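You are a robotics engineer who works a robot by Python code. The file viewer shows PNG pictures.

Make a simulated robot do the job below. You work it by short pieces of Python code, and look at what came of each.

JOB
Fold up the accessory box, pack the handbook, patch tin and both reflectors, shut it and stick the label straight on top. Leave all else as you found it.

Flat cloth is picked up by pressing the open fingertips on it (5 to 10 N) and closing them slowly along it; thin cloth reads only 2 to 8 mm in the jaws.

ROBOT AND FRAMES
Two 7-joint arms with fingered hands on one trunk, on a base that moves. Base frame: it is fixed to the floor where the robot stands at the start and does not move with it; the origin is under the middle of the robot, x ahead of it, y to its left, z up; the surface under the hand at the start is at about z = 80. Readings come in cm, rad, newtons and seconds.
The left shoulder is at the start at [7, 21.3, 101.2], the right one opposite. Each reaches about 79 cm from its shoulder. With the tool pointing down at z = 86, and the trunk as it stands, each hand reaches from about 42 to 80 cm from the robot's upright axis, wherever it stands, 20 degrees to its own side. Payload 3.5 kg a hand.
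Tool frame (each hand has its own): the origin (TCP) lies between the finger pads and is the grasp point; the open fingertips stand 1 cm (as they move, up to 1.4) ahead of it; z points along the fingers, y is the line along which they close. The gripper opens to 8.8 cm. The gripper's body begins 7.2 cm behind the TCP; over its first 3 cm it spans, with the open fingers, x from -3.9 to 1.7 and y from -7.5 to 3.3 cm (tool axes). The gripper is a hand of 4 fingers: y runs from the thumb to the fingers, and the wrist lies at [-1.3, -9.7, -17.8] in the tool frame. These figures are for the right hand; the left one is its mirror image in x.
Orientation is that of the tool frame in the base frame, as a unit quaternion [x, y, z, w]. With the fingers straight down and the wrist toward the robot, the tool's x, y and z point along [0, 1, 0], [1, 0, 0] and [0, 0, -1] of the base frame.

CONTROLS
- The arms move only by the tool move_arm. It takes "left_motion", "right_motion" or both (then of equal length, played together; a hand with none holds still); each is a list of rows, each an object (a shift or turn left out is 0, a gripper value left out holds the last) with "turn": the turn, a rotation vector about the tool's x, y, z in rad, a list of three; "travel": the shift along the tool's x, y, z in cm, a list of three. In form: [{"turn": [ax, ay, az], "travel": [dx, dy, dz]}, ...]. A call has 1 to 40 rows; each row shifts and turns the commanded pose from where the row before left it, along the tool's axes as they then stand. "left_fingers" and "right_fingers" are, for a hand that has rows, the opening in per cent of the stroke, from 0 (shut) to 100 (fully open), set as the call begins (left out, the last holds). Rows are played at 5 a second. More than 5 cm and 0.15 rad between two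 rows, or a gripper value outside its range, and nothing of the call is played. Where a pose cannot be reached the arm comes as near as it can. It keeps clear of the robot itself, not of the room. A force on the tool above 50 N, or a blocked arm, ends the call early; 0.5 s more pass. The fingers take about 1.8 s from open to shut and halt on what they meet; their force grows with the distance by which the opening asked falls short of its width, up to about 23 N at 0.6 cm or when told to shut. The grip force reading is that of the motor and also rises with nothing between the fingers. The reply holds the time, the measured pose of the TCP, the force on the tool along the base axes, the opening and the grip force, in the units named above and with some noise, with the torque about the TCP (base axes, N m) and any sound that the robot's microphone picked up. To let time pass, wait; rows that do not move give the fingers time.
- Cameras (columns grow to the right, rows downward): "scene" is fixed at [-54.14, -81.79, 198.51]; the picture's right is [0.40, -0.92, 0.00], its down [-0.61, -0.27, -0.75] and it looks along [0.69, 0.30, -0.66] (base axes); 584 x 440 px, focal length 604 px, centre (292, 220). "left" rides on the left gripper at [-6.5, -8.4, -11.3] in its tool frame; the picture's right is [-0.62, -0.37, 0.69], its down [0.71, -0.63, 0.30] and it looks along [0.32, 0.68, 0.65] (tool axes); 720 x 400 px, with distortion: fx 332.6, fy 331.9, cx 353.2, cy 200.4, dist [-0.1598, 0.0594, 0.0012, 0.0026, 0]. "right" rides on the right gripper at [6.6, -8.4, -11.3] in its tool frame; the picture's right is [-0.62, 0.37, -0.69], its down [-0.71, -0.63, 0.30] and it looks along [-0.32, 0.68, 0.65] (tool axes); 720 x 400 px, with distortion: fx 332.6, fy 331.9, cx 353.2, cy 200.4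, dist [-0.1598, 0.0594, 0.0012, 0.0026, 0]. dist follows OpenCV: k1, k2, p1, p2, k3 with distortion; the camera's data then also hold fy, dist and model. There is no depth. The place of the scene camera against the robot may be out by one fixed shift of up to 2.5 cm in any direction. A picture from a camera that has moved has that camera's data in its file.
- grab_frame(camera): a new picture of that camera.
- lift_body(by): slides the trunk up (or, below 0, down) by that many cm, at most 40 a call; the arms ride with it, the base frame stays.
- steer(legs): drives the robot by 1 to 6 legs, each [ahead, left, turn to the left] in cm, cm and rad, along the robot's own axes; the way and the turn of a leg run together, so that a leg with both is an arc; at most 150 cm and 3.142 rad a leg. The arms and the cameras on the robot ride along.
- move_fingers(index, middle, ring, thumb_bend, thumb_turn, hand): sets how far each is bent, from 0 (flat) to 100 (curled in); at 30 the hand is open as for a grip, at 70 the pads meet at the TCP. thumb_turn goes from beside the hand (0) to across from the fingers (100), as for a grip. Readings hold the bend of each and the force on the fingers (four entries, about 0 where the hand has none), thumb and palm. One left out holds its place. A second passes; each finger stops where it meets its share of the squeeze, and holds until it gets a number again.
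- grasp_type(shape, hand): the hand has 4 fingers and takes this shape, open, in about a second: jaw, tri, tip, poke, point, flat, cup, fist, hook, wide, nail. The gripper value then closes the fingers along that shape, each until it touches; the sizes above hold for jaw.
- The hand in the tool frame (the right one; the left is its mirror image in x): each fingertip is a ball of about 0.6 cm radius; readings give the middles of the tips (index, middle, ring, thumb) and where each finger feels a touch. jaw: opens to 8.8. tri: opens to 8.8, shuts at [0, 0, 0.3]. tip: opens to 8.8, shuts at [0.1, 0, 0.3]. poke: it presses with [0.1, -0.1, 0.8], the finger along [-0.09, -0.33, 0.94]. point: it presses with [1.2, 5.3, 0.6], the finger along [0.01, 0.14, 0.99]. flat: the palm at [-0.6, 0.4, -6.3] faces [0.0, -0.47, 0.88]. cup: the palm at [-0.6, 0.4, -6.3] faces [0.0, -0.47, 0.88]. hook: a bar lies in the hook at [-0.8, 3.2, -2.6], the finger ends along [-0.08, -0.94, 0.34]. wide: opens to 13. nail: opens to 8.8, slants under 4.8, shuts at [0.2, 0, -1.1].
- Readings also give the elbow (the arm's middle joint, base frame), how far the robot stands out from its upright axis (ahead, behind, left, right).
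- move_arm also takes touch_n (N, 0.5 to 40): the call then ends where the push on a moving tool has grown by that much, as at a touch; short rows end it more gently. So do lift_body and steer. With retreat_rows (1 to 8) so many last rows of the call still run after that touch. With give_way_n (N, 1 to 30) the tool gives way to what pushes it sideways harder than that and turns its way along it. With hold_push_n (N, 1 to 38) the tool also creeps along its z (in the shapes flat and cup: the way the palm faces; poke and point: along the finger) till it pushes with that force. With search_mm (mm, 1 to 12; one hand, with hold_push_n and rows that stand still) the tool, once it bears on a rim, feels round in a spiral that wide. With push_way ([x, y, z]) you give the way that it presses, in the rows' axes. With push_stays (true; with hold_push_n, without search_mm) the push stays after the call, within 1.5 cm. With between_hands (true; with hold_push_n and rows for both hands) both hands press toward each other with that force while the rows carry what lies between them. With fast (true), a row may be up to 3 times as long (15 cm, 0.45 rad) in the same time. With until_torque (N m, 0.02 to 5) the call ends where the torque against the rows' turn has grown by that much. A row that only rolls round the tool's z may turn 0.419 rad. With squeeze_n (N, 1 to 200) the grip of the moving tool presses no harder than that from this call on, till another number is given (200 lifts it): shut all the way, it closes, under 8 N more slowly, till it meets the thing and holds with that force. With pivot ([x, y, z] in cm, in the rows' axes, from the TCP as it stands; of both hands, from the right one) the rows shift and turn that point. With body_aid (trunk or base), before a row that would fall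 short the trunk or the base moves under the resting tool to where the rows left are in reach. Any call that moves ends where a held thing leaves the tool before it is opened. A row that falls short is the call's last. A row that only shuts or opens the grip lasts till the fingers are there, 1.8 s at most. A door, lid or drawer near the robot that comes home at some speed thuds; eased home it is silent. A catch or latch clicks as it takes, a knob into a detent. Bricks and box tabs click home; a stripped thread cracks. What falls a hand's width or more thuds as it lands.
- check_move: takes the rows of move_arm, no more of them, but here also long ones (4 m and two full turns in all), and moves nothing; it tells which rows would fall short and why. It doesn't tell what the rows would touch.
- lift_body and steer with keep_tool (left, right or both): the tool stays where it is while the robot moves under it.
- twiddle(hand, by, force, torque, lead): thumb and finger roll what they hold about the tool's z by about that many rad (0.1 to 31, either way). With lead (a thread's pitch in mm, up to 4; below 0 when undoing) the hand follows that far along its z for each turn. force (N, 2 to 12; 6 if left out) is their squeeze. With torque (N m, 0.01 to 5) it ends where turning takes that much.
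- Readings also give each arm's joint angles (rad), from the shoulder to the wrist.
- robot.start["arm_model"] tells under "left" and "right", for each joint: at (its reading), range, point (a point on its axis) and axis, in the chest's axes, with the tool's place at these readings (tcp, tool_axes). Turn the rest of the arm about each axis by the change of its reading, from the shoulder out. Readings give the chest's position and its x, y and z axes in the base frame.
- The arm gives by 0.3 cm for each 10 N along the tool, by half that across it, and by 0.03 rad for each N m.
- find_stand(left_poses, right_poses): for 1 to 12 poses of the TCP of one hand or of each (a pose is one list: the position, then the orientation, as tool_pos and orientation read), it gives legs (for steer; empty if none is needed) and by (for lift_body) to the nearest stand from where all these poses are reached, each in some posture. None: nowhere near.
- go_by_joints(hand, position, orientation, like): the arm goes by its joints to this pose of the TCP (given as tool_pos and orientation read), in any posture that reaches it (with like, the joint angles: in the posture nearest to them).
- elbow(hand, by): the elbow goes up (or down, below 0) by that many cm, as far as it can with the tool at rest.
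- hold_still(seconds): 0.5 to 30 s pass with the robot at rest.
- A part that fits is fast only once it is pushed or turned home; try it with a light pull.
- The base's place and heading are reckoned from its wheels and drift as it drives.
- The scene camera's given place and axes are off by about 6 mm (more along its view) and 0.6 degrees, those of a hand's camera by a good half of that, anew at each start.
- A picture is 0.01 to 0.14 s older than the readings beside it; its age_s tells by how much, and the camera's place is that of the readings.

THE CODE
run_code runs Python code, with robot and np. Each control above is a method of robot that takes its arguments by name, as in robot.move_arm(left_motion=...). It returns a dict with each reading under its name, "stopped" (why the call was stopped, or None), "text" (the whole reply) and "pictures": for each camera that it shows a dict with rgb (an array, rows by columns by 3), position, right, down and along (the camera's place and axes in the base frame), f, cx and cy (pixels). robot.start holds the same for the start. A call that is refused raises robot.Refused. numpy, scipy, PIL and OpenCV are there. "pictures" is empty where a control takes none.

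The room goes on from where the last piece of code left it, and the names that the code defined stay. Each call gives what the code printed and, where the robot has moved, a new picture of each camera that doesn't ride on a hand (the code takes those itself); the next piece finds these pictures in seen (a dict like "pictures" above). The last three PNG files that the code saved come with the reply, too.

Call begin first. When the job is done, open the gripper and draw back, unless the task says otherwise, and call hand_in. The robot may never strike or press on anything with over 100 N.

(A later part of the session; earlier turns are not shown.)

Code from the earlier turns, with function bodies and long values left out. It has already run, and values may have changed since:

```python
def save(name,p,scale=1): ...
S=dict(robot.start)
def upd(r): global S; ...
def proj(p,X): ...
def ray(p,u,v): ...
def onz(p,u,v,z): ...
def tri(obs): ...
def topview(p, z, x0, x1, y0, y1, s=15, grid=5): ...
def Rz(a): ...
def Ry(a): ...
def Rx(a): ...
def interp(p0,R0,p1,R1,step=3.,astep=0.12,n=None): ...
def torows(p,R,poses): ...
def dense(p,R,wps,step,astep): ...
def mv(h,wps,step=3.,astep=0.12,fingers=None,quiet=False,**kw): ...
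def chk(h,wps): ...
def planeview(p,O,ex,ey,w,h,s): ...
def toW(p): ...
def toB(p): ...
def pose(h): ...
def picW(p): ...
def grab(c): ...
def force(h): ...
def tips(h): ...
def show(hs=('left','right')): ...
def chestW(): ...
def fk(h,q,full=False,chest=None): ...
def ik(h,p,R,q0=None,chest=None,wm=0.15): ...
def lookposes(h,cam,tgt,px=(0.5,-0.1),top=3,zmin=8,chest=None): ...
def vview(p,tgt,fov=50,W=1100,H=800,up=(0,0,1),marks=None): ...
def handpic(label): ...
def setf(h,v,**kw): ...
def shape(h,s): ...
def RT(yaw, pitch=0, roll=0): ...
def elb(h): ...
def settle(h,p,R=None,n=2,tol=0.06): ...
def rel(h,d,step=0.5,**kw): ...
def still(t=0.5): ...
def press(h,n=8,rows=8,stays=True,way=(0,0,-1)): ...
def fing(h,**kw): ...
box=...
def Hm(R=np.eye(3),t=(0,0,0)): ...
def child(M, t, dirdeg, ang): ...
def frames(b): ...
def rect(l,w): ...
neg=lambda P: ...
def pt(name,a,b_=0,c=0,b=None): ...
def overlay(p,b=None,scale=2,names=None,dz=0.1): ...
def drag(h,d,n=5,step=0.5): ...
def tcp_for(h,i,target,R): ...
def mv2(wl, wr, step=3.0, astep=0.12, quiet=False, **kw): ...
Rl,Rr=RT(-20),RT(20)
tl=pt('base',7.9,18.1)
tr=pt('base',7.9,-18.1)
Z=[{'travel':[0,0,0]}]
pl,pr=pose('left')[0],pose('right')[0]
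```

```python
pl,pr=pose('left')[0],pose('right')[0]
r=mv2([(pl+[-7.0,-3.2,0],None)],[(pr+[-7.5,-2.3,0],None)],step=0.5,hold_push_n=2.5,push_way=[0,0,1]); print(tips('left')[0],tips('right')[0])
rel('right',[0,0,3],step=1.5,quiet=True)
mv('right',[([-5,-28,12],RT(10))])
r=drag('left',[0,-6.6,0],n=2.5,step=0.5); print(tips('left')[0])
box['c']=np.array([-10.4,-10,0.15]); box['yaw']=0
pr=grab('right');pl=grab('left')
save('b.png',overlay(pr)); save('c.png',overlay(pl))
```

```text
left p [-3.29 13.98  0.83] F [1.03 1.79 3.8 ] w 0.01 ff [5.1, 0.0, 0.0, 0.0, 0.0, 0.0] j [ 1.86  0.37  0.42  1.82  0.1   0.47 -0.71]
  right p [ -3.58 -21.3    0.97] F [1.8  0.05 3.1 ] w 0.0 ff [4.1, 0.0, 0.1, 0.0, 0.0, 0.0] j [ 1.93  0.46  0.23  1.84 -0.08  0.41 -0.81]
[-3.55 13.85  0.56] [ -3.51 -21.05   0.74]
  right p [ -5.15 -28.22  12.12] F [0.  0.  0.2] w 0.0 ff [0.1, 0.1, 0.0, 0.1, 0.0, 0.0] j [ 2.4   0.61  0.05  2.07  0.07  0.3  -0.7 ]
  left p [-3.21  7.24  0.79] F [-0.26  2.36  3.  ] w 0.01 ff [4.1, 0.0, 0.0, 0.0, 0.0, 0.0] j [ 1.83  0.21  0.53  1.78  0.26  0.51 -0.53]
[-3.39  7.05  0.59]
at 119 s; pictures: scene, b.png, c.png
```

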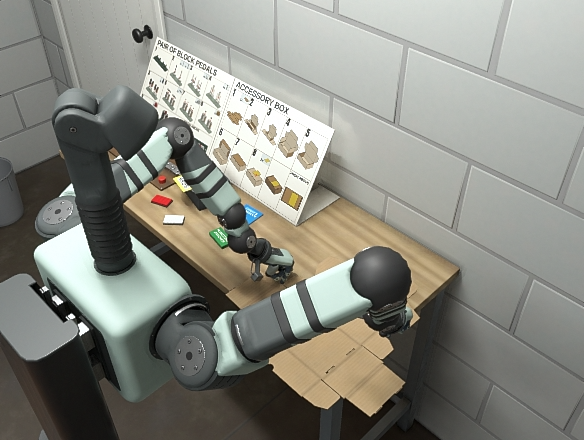

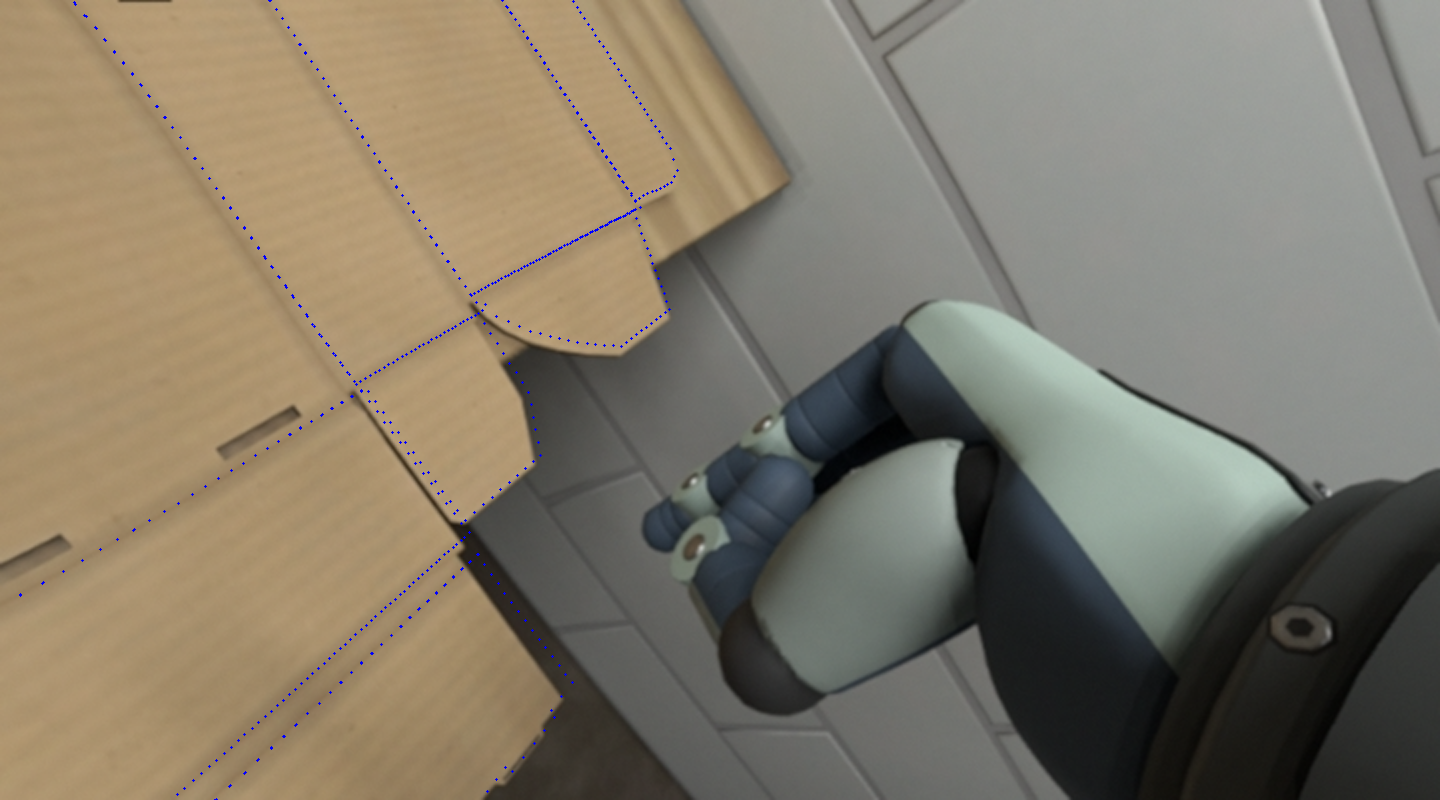

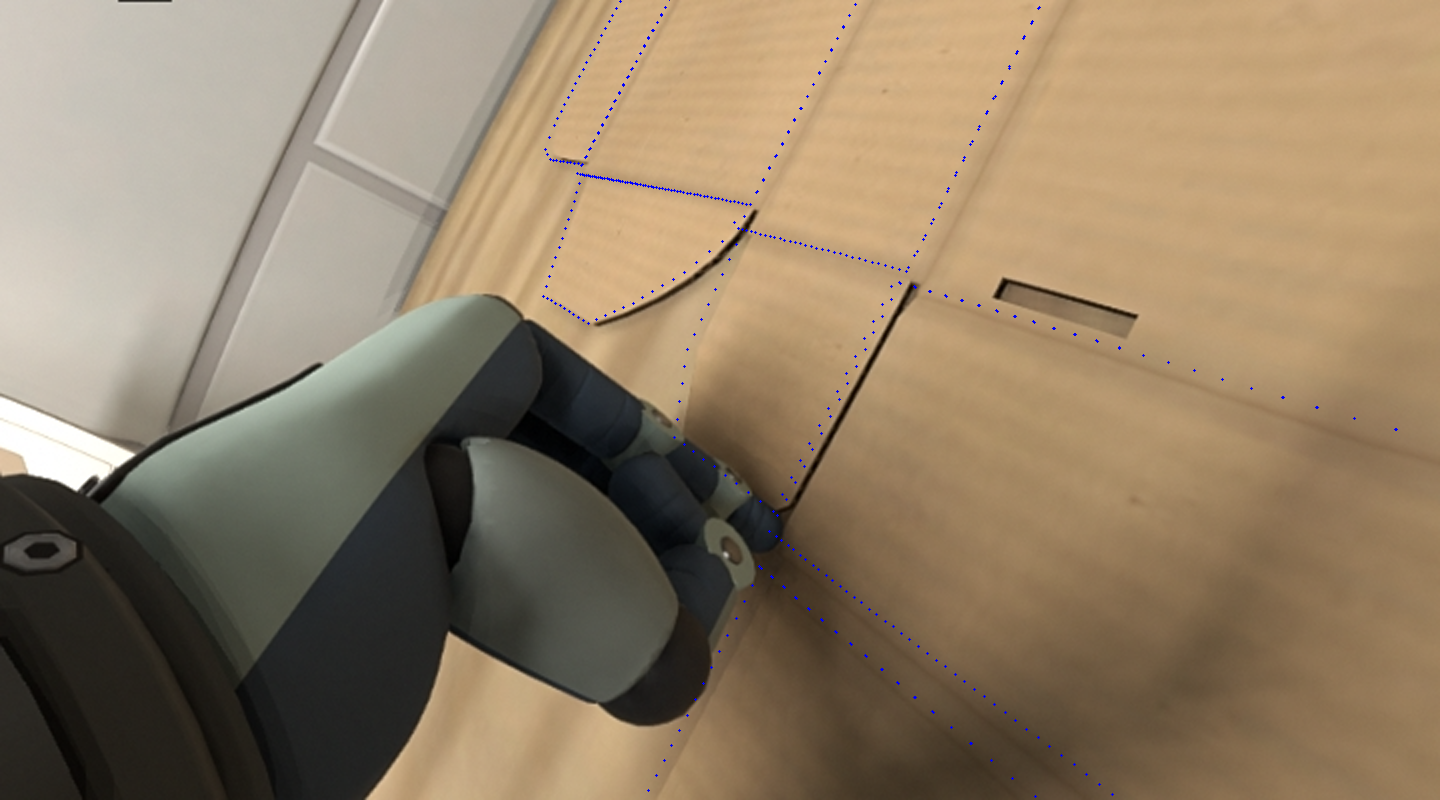

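```python
rel('left',[0,0,3],step=1.5,quiet=True)
mv('left',[([-5,14,18],RT(-10))])
r=upd(robot.steer(legs=[[-6,-10,0]])); print(r['stopped'],S['robot x, y, heading'],chestW()[0]); show()
mv('right',[([-14,-26,20],RT(0))])
box['c']=np.array([-10.7,-10.2,0.15]); box['yaw']=-0.6
pr=grab('right');pl=grab('left')
save('b.png',overlay(pr)); save('c.png',overlay(pl))
```

```text
left p [-4.98 14.07 18.13] F [ 0.34  0.24 -0.3 ] w 0.01 ff [0.0, 0.0, 0.0, 0.1, 0.0, 0.1] j [ 2.39  0.43  0.56  2.14  0.55  0.28 -0.28]
None [-15.3, -31.45, -0.363] [-60.03 -11.08  39.12]
  left p [-11.07   3.8   18.17] F [-0.99 -0.49 -0.4 ] w 0.01 ff [0.1, 0.0, 0.0, 0.0, 0.1, 0.1] j [ 2.39  0.43  0.56  2.14  0.55  0.28 -0.28]
  right p [-11.19 -38.47  11.96] F [ 0.8  -0.12  0.1 ] w 0.0 ff [0.0, 0.1, 0.0, 0.0, 0.0, 0.1] j [ 2.4   0.61  0.05  2.08  0.07  0.29 -0.7 ]
  right p [-13.87 -25.86  20.22] F [-0.29  0.21  0.4 ] w 0.0 ff [0.0, 0.1, 0.0, 0.1, 0.1, 0.0] j [2.6  0.18 0.4  2.28 0.46 0.26 0.12]
at 126 s; pictures: scene, b.png, c.png
```

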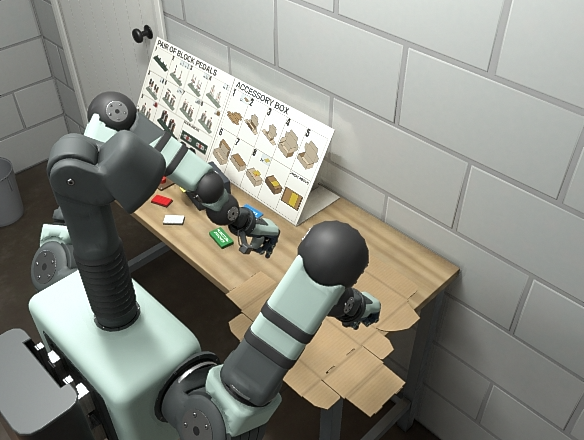

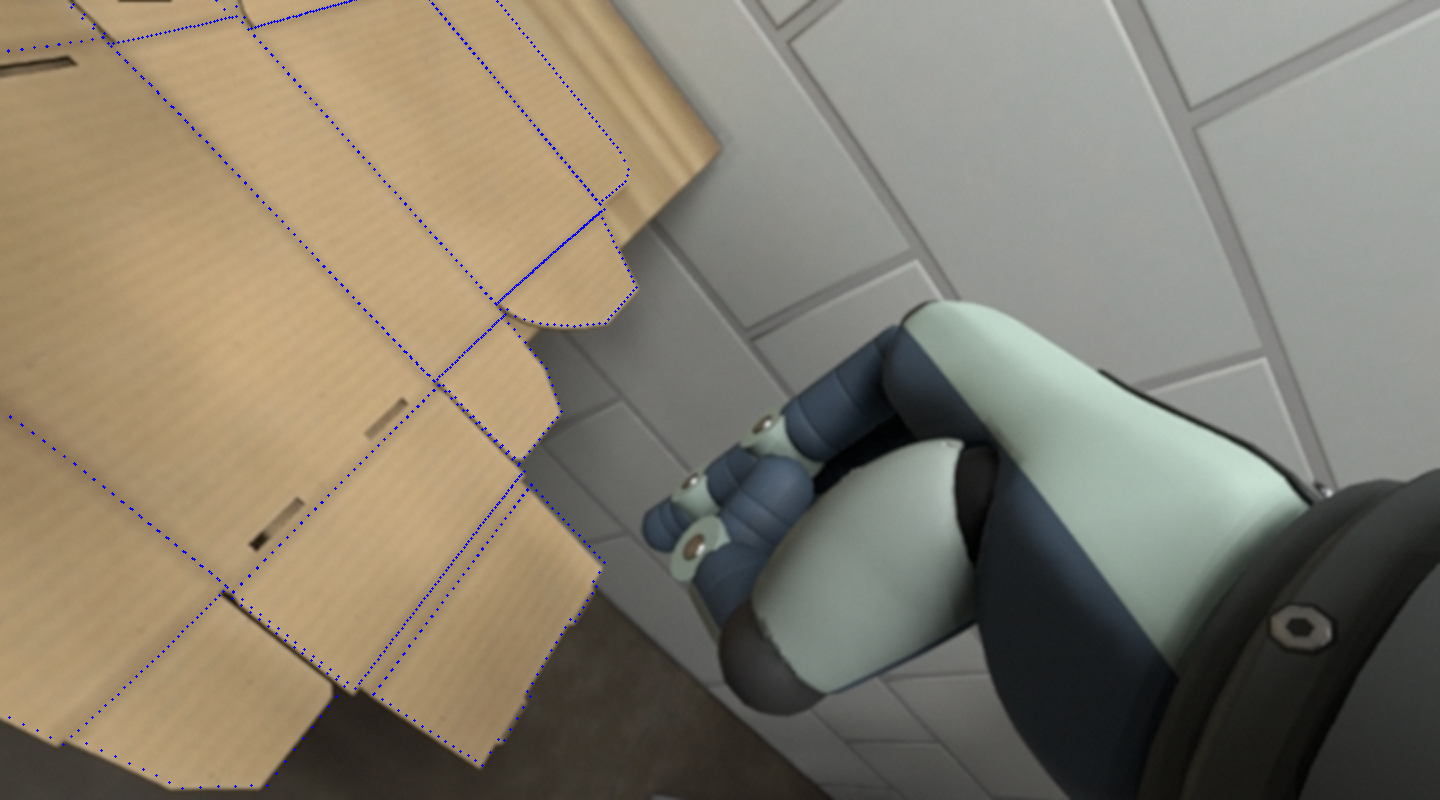

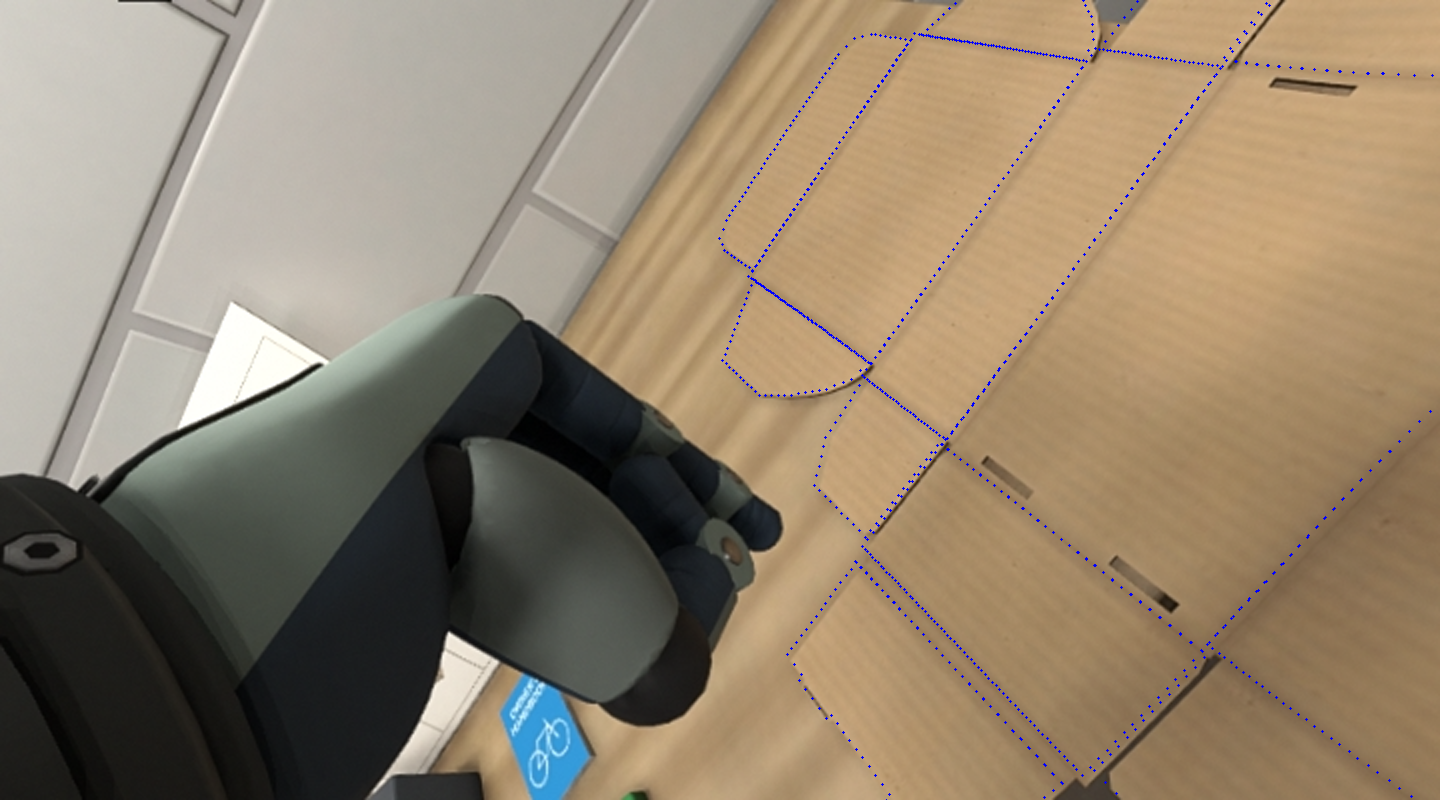

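```python
box['c']=np.array([-10.75,-10.2,0.15])
shape('left','jaw')
def thumbpose(h):
    shape(h,'nail'); setf(h,30)
    for i in range(3): fing(h,index=0,middle=0,ring=0)
    print(S[h+'_fingertips'])
thumbpose('right')
Rl=RT(-80,-1.5); pl=pt('base',2.5,4.5)
mv('left',[([pl[0],pl[1],6],Rl),([pl[0],pl[1],1.7],Rl)],step=2)
press('left',10,rows=10); print(tips('left'))
def wallpt(name,ang,r,s,off,b=None):
    b=dict(box if b is None else b); b[name]=ang; return pt(name,r,s,off,b)
Rr=RT(0,20)
t0=wallpt('F',0,8.3,7,-1.8); t1=wallpt('F',0,5.4,7,-1.6); print(t0,t1)
wp=[(tcp_for('right',3,t0+[0,0,8],Rr),Rr),(tcp_for('right',3,t0,Rr),Rr),(tcp_for('right',3,t1,Rr),Rr)]
print(chk('right',wp+[(tcp_for('right',3,wallpt('F',a,5.4,7,-.75),Rr),Rr) for a in(45,90,135)]))
```

```text
[[1.04, 7.94, -1.96], [-0.9, 7.54, -0.75], [-2.52, 6.7, -1.13], [0.13, -1.96, -1.25]]
  left p [-8.11 -5.75  1.39] F [-0.24  0.34  0.2 ] w 8.19 ff [0.1, 0.0, 0.0, 0.1, 0.0, 0.0] j [ 1.76  0.2   0.47  1.38 -0.13 -0.35 -1.47]
  left p [-8.19 -5.7   1.32] F [-2.31  3.51  9.6 ] w 8.23 ff [0.0, 9.9, 0.1, 0.1, 0.1, 0.0] j [ 1.74  0.21  0.47  1.37 -0.15 -0.35 -1.48]
[[ -7.92 -10.32   0.94]
 [ -6.35 -10.46   1.01]
 [ -5.14 -10.23   1.34]
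 [ -8.98  -0.77   1.23]]
[-25.84 -17.04  -1.65] [-22.94 -17.07  -1.45]
right hand would fall short: row 1, 2, 3, 4 (row 1: the arm would meet the robot's body; short by 6.0 cm and 0.105 rad; another posture of the arm reaches the last pose; with body_aid the robot looks for a place from which the rows are in reach)
right fingertips at the last pose, as now bent (base frame): [[34.4, -56.5, 88.5], [34.6, -58.6, 88.4], [33.2, -60.0, 88.7], [25.6, -54.0, 84.3]]
at 140 s; pictures: scene
```

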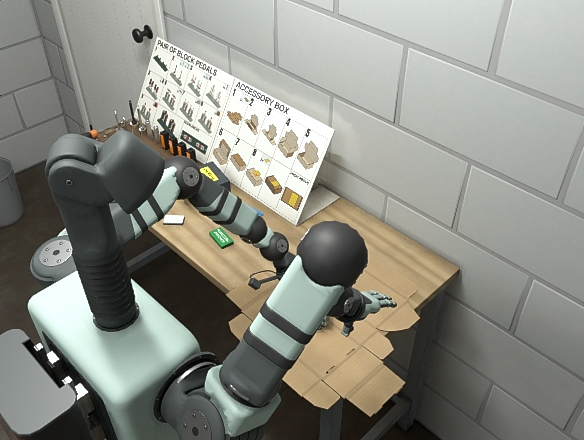

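```python
rel('left',[0,0,4],step=2,quiet=True)
r=upd(robot.steer(legs=[[-8,0,0]])); print(r['stopped'],chestW()[0])
r=upd(robot.lift_body(by=3))
Rl=RT(-70,-3.0)
mv('left',[([pl[0],pl[1],6],Rl),([pl[0],pl[1],1.7],Rl)],step=2)
press('left',10,rows=10); print(tips('left'))
Rr=RT(10,20)
wp=[(tcp_for('right',3,t0+[0,0,8],Rr),Rr),(tcp_for('right',3,t0,Rr),Rr),(tcp_for('right',3,t1,Rr),Rr)]
print(chk('right',wp+[(tcp_for('right',3,wallpt('F',a,5.4,7,-.75),Rr),Rr) for a in(45,90,135)]))
save('b.png',overlay(grab('right'))); save('c.png',overlay(grab('left')))
```

```text
None [-67.87 -10.93  39.11]
  left p [-7.99 -5.42  1.75] F [-0.12  0.6  -0.2 ] w 8.23 ff [0.0, 0.1, 0.0, 0.0, 0.1, 0.0] j [ 1.54  0.09  0.5   0.87 -0.1  -0.53 -1.31]
  left p [-8.01 -5.56  1.44] F [-2.07  1.77  9.3 ] w 8.2 ff [0.0, 9.3, 0.0, 0.0, 0.1, 0.0] j [ 1.52  0.09  0.5   0.85 -0.12 -0.53 -1.31]
[[ -6.95 -10.05   0.93]
 [ -5.43  -9.91   1.  ]
 [ -4.22  -9.48   1.32]
 [ -9.64  -0.83   1.5 ]]
every row is in reach
right fingertips at the last pose, as now bent (base frame): [[34.7, -55.0, 88.5], [35.3, -57.0, 88.5], [34.1, -58.6, 88.7], [25.5, -54.1, 84.4]]
at 149 s; pictures: scene, b.png, c.png
```

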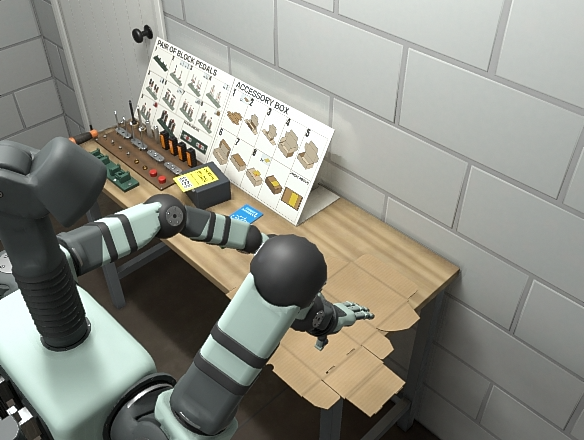

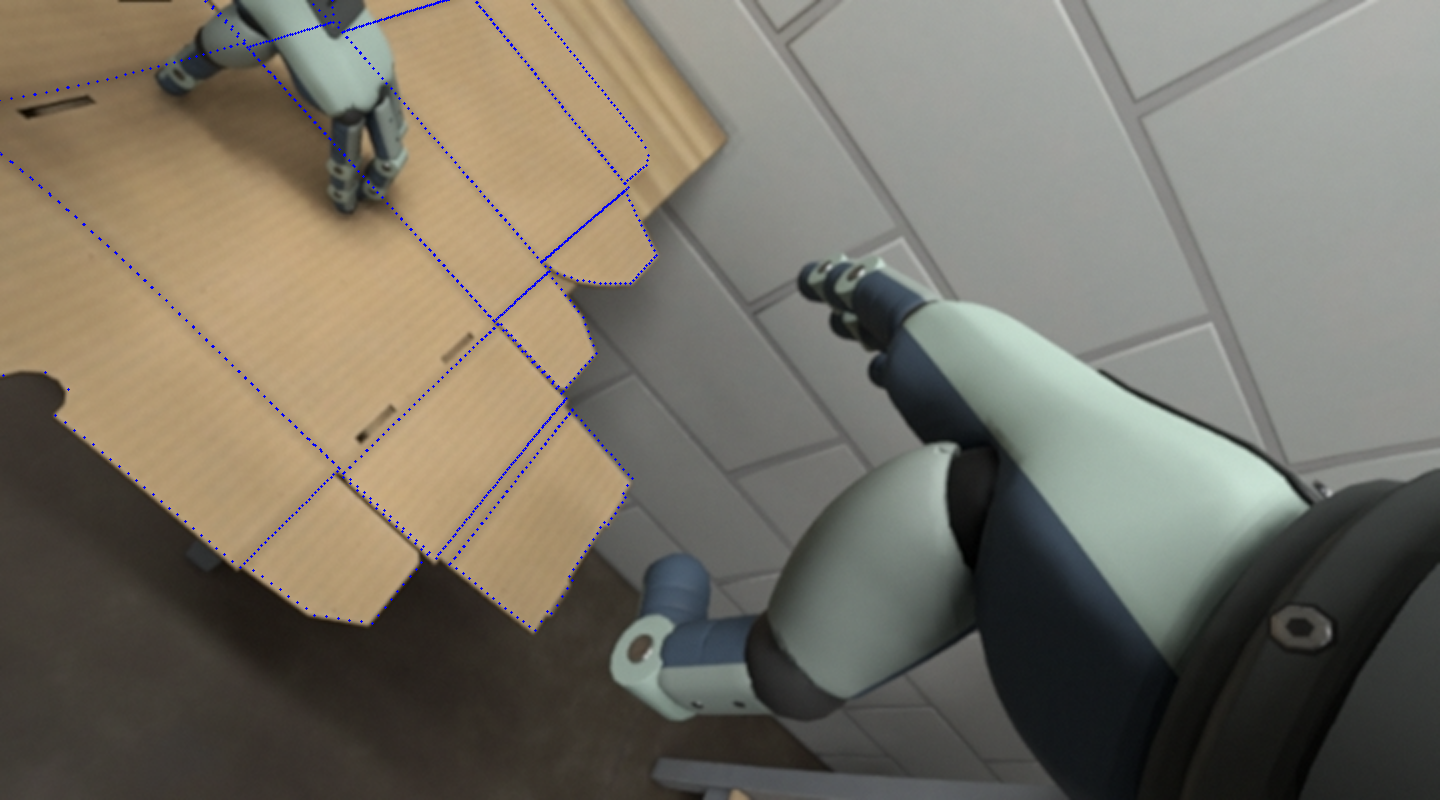

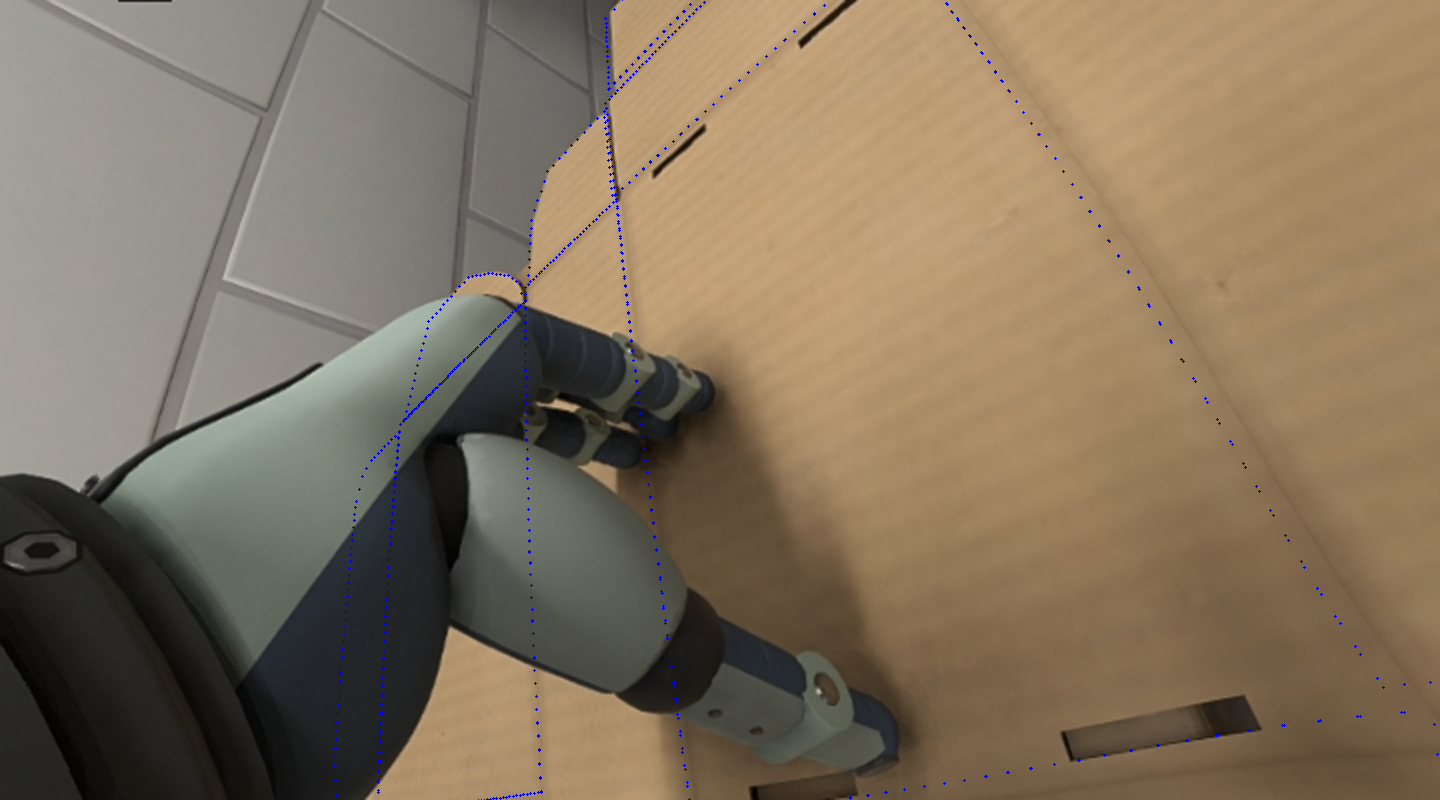

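```python
rel('left',[0,0,2],step=2,quiet=True)
Rl=RT(-80,2.0); pl=pt('base',-0.8,4.5)
mv('left',[([pl[0],pl[1],3],Rl),([pl[0],pl[1],1.6],Rl)],step=1.5)
press('left',10,rows=10); print(tips('left'))
mv('right',wp[:2]); settle('right',wp[1][0],Rr); print(tips('right')[3])
mv('right',wp[2:],step=1); print(tips('right')[3])
def ang_of(name,X,off=0.75,b=None):
    b=dict(box if b is None else b); b[name]=0
    v=np.linalg.inv(frames(b)[name])@np.r_[X,1]; r=np.hypot(v[0],v[2])
    return np.degrees(np.arctan2(v[2],v[0])+np.arcsin(min(1,off/r))),r
def arc(h,i,name,angs,r,s,R,off=-0.75,step=1.0,**kw):
    wps=[(tcp_for(h,i,wallpt(name,a,r,s,off),R),R) for a in angs]
    res=mv(h,wps,step=step,quiet=True,**kw)
    a,rr=ang_of(name,tips(h)[i],-off)
    print('ang %.1f r %.2f'%(a,rr),'F',force(h),'ff',S[h+'_finger forces'],'other',force('left' if h=='right' else 'right'))
    return res
for a in(-3,5,12,20,30,45): arc('right',3,'F',[a],5.4,7,Rr)
box['F']=45
save('b.png',overlay(grab('right'))); save('c.png',overlay(grab('left')))
```

```text
left p [-11.42  -5.79   1.87] F [-0.75 -0.29  0.  ] w 8.22 ff [0.1, 0.0, 0.0, 0.0, 0.0, 0.0] j [ 1.57  0.16  0.47  1.01 -0.25 -0.54 -1.43]
  left p [-11.54  -5.79   1.1 ] F [-1.31  2.28  9.7 ] w 8.64 ff [0.1, 4.5, 0.1, 0.0, 5.2, 0.0] j [ 1.54  0.15  0.47  0.98 -0.25 -0.54 -1.43]
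[[-11.27 -10.48   0.98]
 [ -9.77 -10.64   0.97]
 [ -8.49 -10.31   1.32]
 [-12.41  -0.68   0.82]]
  right p [-23.44 -16.75  -2.17] F [-0.35  0.08  0.3 ] w 8.62 ff [0.1, 0.1, 0.0, 0.0, 0.0, 0.1] j [ 1.57 -0.2   0.38  1.84  0.74  1.23  0.4 ]
[-25.92 -17.08  -1.67]
  right p [-20.81 -16.71  -1.92] F [-0.51  0.77  0.1 ] w 8.62 ff [0.0, 0.1, 0.0, 0.0, 0.0, 0.1] j [ 1.61 -0.23  0.3   1.78  0.57  1.14  0.31]
[-23.07 -16.95  -1.4 ]
ang -3.9 r 5.39 F [-0.04  0.09 -0.2 ] ff [0.0, 0.0, 0.1, 0.1, 0.4, 0.0] other [-1.69  1.6  10.2 ]
ang 1.9 r 5.38 F [-0.19 -0.07 -0.9 ] ff [0.0, 0.1, 0.0, 0.0, 1.3, 0.1] other [-1.75  0.93 10.3 ]
ang 11.3 r 5.47 F [ 0.63  0.88 -3.4 ] ff [0.0, 0.1, 0.1, 0.1, 3.0, 0.1] other [-2.71  1.21 10.4 ]
ang 19.2 r 5.45 F [-0.22 -1.37 -4.5 ] ff [0.0, 0.0, 0.0, 0.0, 4.0, 0.0] other [-1.74  2.87  9.9 ]
ang 28.5 r 5.61 F [-0.15 -1.56 -5.7 ] ff [0.0, 0.0, 0.0, 0.1, 4.6, 0.1] other [-0.78  2.59 11.1 ]
ang 41.9 r 5.37 F [-3.23 -4.13 -5.3 ] ff [0.1, 0.0, 0.0, 0.1, 5.8, 0.0] other [-0.78  2.59 12.1 ]
at 165 s; pictures: scene, b.png, c.png
```

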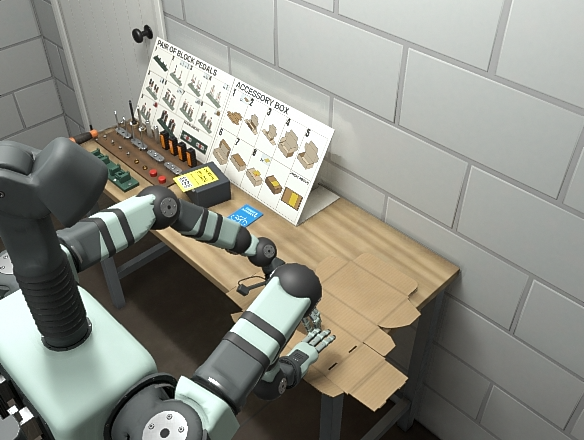

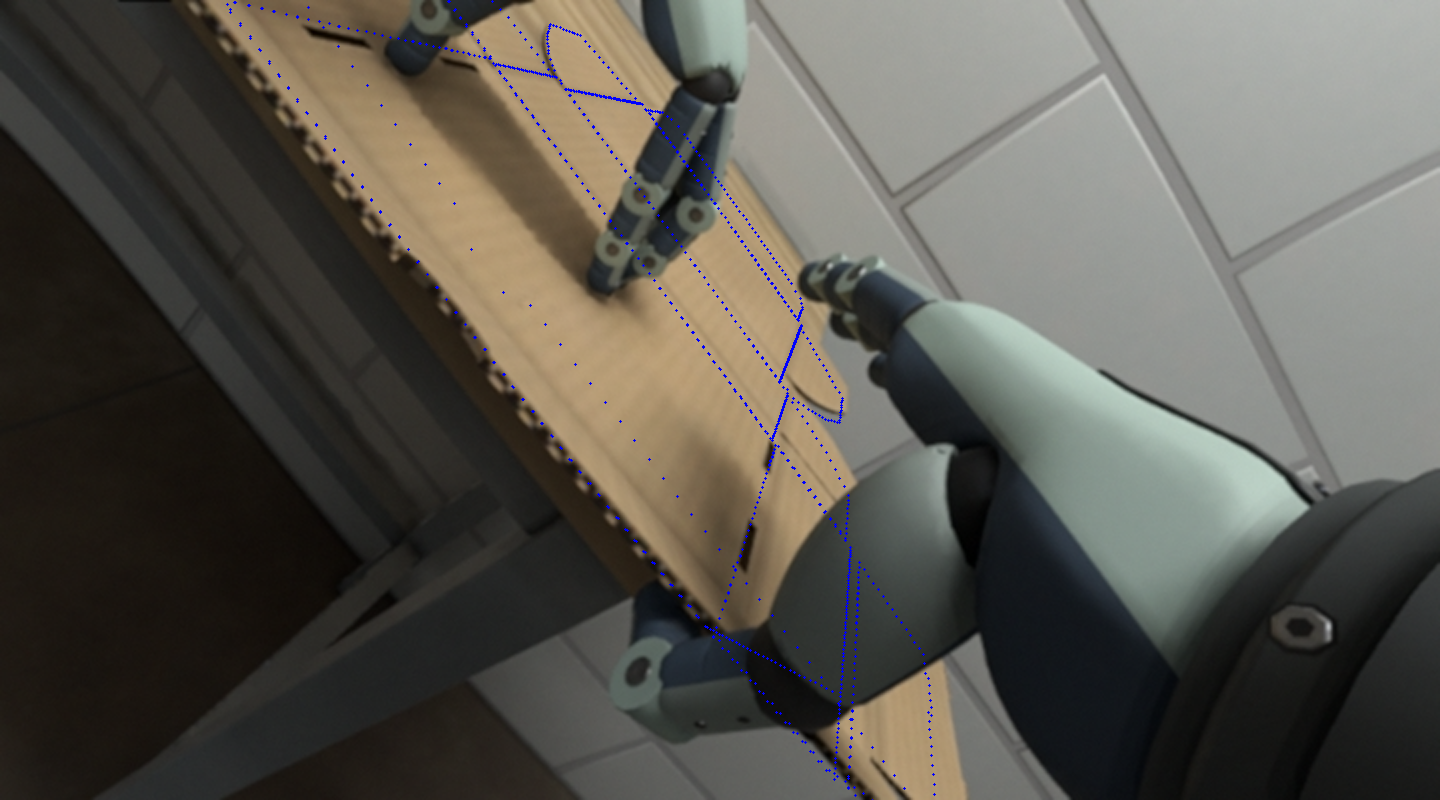

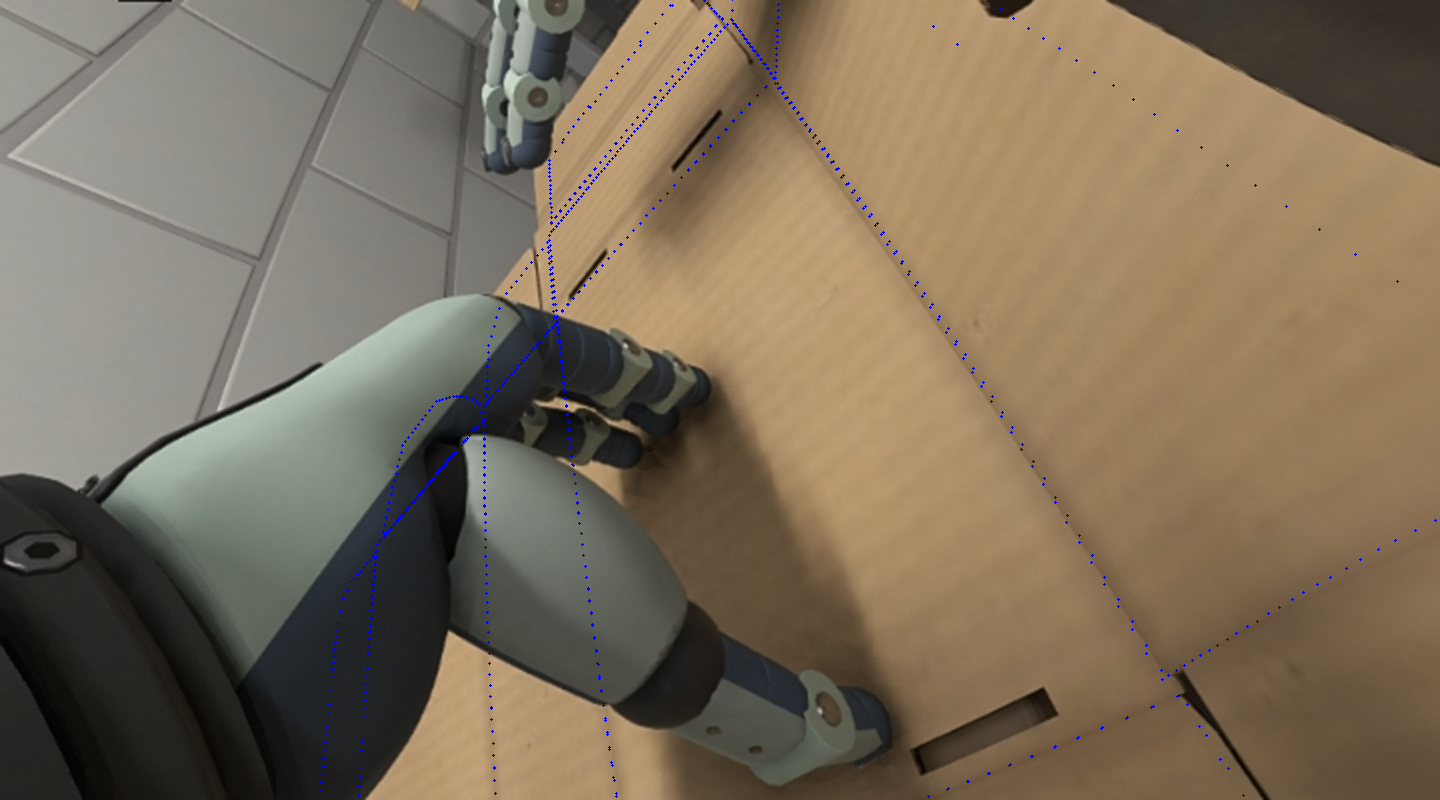

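```python
print(tips('left'),S['left_finger forces'])
for a in(36,28,20,14,8,2,-4): arc('right',3,'F',[a],5.4,7,Rr)
box['F']=0
show()
save('b.png',overlay(grab('right'))); save('c.png',overlay(grab('left')))
```

```text
[[-10.89 -10.63   1.4 ]
 [ -9.33 -10.61   1.44]
 [ -8.11 -10.28   1.75]
 [-12.2   -1.09   1.21]] [0.1, 7.0, 0.0, 0.0, 5.5, 0.1]
ang 40.2 r 5.56 F [-0.3  -1.72 -3.4 ] ff [0.0, 0.0, 0.1, 0.1, 3.4, 0.0] other [1.23 1.54 8.1 ]
ang 28.4 r 5.24 F [-1.43 -1.3  -3.6 ] ff [0.0, 0.1, 0.0, 0.1, 2.5, 0.0] other [ 0.46 -0.36  7.4 ]
ang 21.0 r 5.37 F [-0.17 -0.39  0.  ] ff [0.0, 0.1, 0.0, 0.0, 1.3, 0.0] other [-0.34  0.62  9.6 ]
ang 16.0 r 5.22 F [-1.25 -0.37 -0.5 ] ff [0.0, 0.0, 0.1, 0.0, 0.3, 0.0] other [ 1.62 -0.88  8.4 ]
ang 7.0 r 5.78 F [-0.02 -0.22 -0.8 ] ff [0.1, 0.1, 0.1, 0.1, 0.0, 0.1] other [1.47 0.35 9.  ]
ang 3.1 r 5.39 F [ 0.46 -0.36 -0.8 ] ff [0.0, 0.1, 0.1, 0.0, 0.0, 0.0] other [ 0.19 -0.78  9.2 ]
ang -4.0 r 5.45 F [-0.57  0.64 -0.2 ] ff [0.0, 0.0, 0.0, 0.1, 0.0, 0.0] other [ 0.76 -1.42  9.6 ]
  left p [-11.45  -5.89   1.22] F [ 0.76 -1.42  9.6 ] w 7.89 ff [0.1, 1.2, 0.0, 0.0, 8.9, 0.1] j [ 1.58  0.15  0.46  1.01 -0.25 -0.54 -1.42]
  right p [-20.59 -16.69  -1.39] F [-0.57  0.64 -0.2 ] w 8.65 ff [0.0, 0.0, 0.0, 0.1, 0.0, 0.0] j [ 1.65 -0.19  0.34  1.83  0.55  1.15  0.26]
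at 175 s; pictures: scene, b.png, c.png
```

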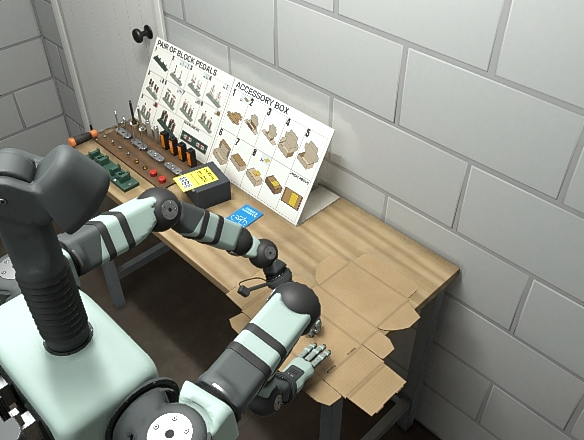

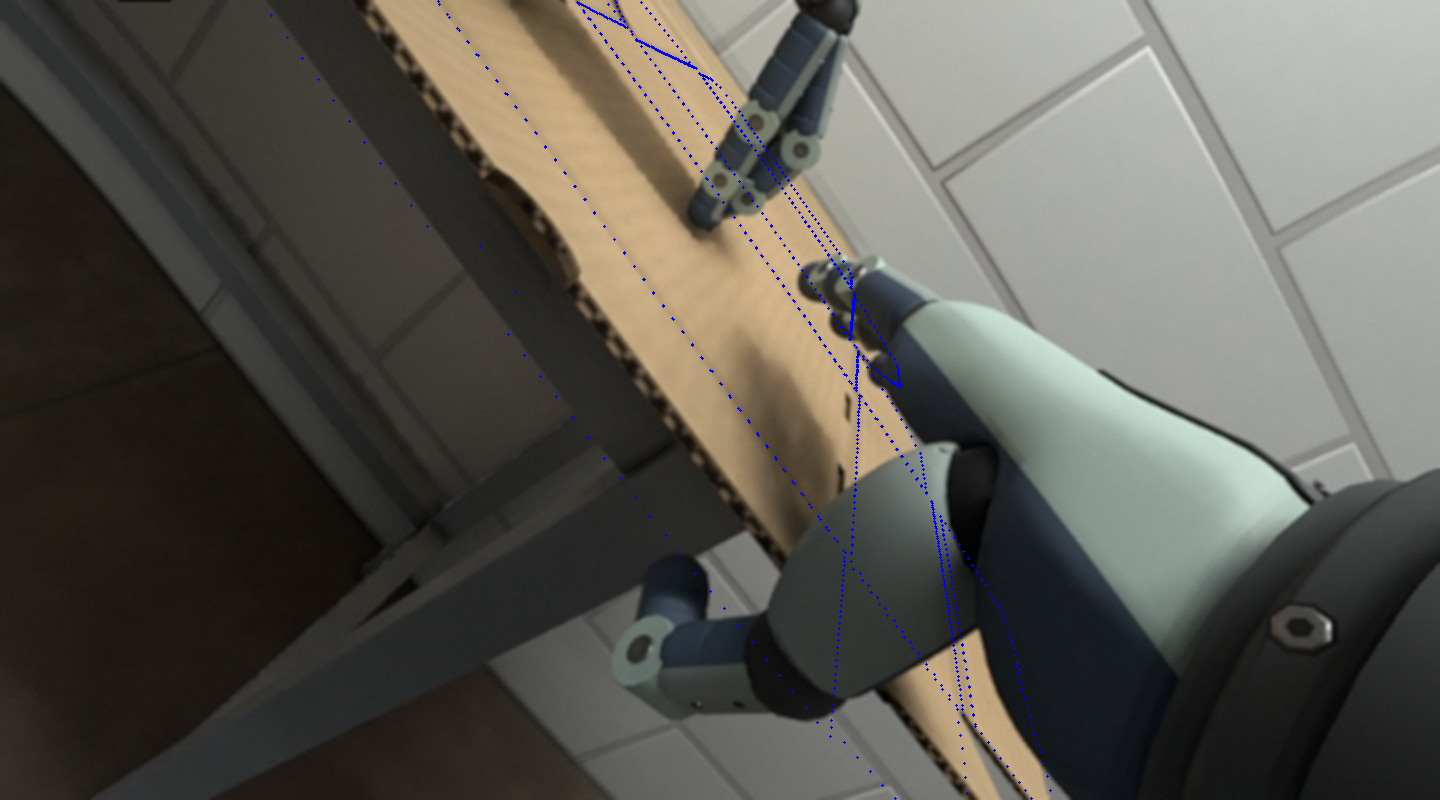

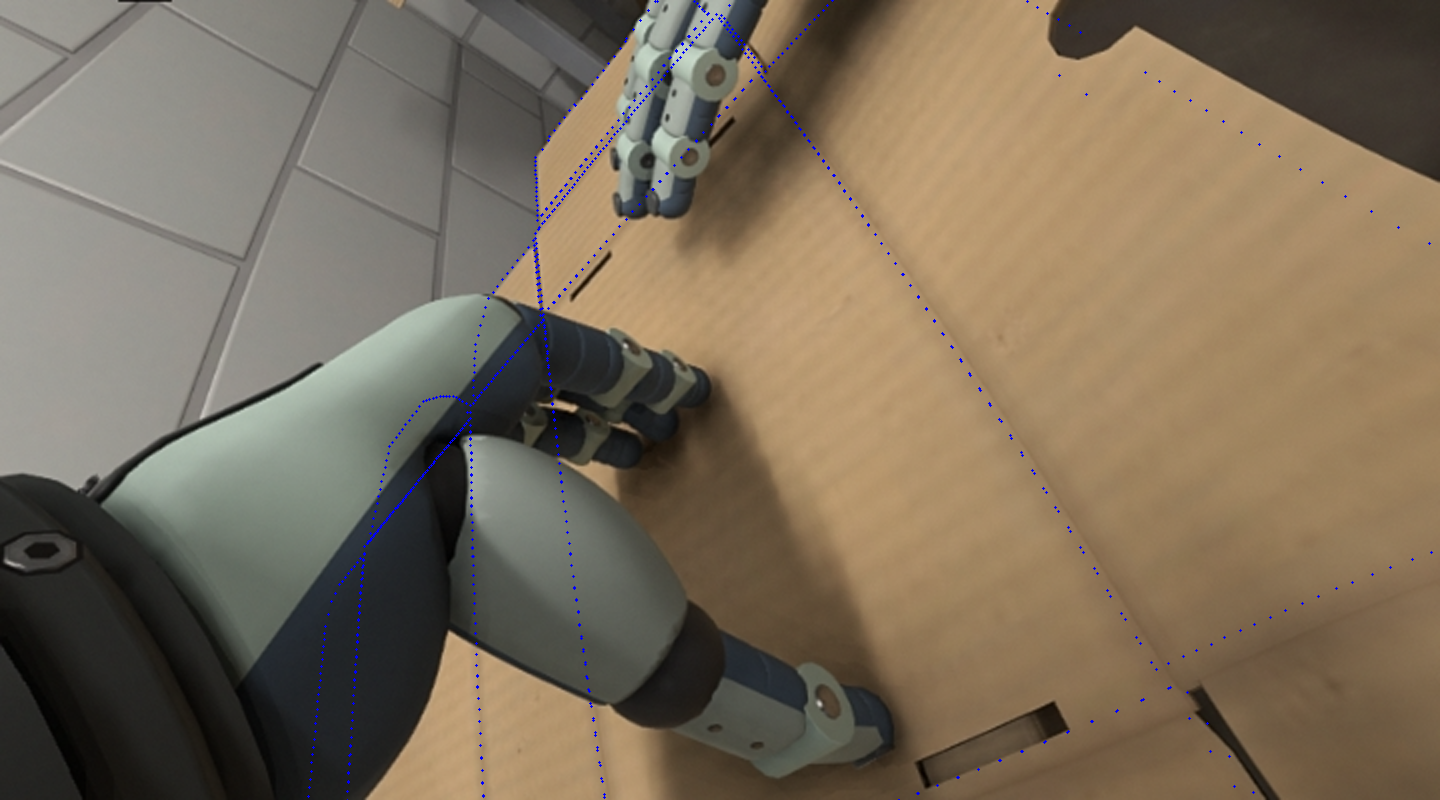

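```python
rel('left',[0,0,2],step=2,quiet=True)
shape('left','jaw')
Rl=RT(-80,1.0); pl=pt('base',-0.8,2.3)
mv('left',[([pl[0],pl[1],3],Rl),([pl[0],pl[1],1.5],Rl)],step=1.5)
press('left',18,rows=10); print(tips('left'))
Rr=RT(0,20)
for a in(5,20,35,50,65,80,90): arc('right',3,'F',[a-7,a],5.4,6.3,Rr)
box['F']=88
print(tips('left'),S['left_finger forces'])
save('b.png',overlay(grab('right'))); save('c.png',overlay(grab('left')))
```

```text
left p [-11.6   -7.91   1.44] F [-0.32 -0.01  0.2 ] w 8.71 ff [0.0, 0.1, 0.0, 0.0, 0.0, 0.1] j [ 1.6   0.1   0.46  1.03 -0.22 -0.51 -1.39]
  left p [-11.54  -7.9    1.04] F [-5.    4.94 17.1 ] w 8.22 ff [0.1, 11.9, 0.0, 0.0, 5.7, 0.0] j [ 1.57  0.1   0.47  0.99 -0.24 -0.52 -1.39]
[[-11.27 -12.74   0.91]
 [ -9.81 -12.66   0.89]
 [ -8.5  -12.42   1.26]
 [-12.4   -2.88   0.78]]
ang 5.8 r 5.41 F [-0.48  0.14 -0.3 ] ff [0.0, 0.0, 0.0, 0.0, 0.1, 0.0] other [-3.57  6.23 17.6 ]
ang 19.1 r 5.50 F [ 0.05 -0.41 -2.5 ] ff [0.0, 0.0, 0.0, 0.0, 1.8, 0.0] other [-3.84  4.42 17.7 ]
ang 31.1 r 5.35 F [-0.88 -0.23 -3.9 ] ff [0.0, 0.0, 0.0, 0.0, 3.8, 0.0] other [-2.72  3.46 16.3 ]
ang 48.9 r 5.56 F [-0.98 -0.8  -6.3 ] ff [0.0, 0.0, 0.0, 0.1, 4.7, 0.0] other [-1.94  3.65 17.2 ]
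ang 64.5 r 5.50 F [-2.96 -1.78 -2.3 ] ff [0.1, 0.1, 0.1, 0.0, 4.3, 0.1] other [-0.47  1.21 17.7 ]
ang 80.5 r 5.46 F [-4.05 -0.05 -2.4 ] ff [0.1, 0.0, 0.0, 0.0, 4.1, 0.0] other [-1.08  1.41 17.6 ]
ang 91.3 r 5.56 F [-3.39  0.73 -2.2 ] ff [0.0, 0.1, 0.0, 0.0, 4.0, 0.0] other [-0.93  1.03 16.9 ]
[[-11.06 -12.78   0.87]
 [ -9.56 -12.86   0.96]
 [ -8.29 -12.45   1.23]
 [-12.27  -2.99   0.82]] [0.0, 10.3, 0.0, 0.0, 6.9, 0.0]
at 191 s; pictures: scene, b.png, c.png
```

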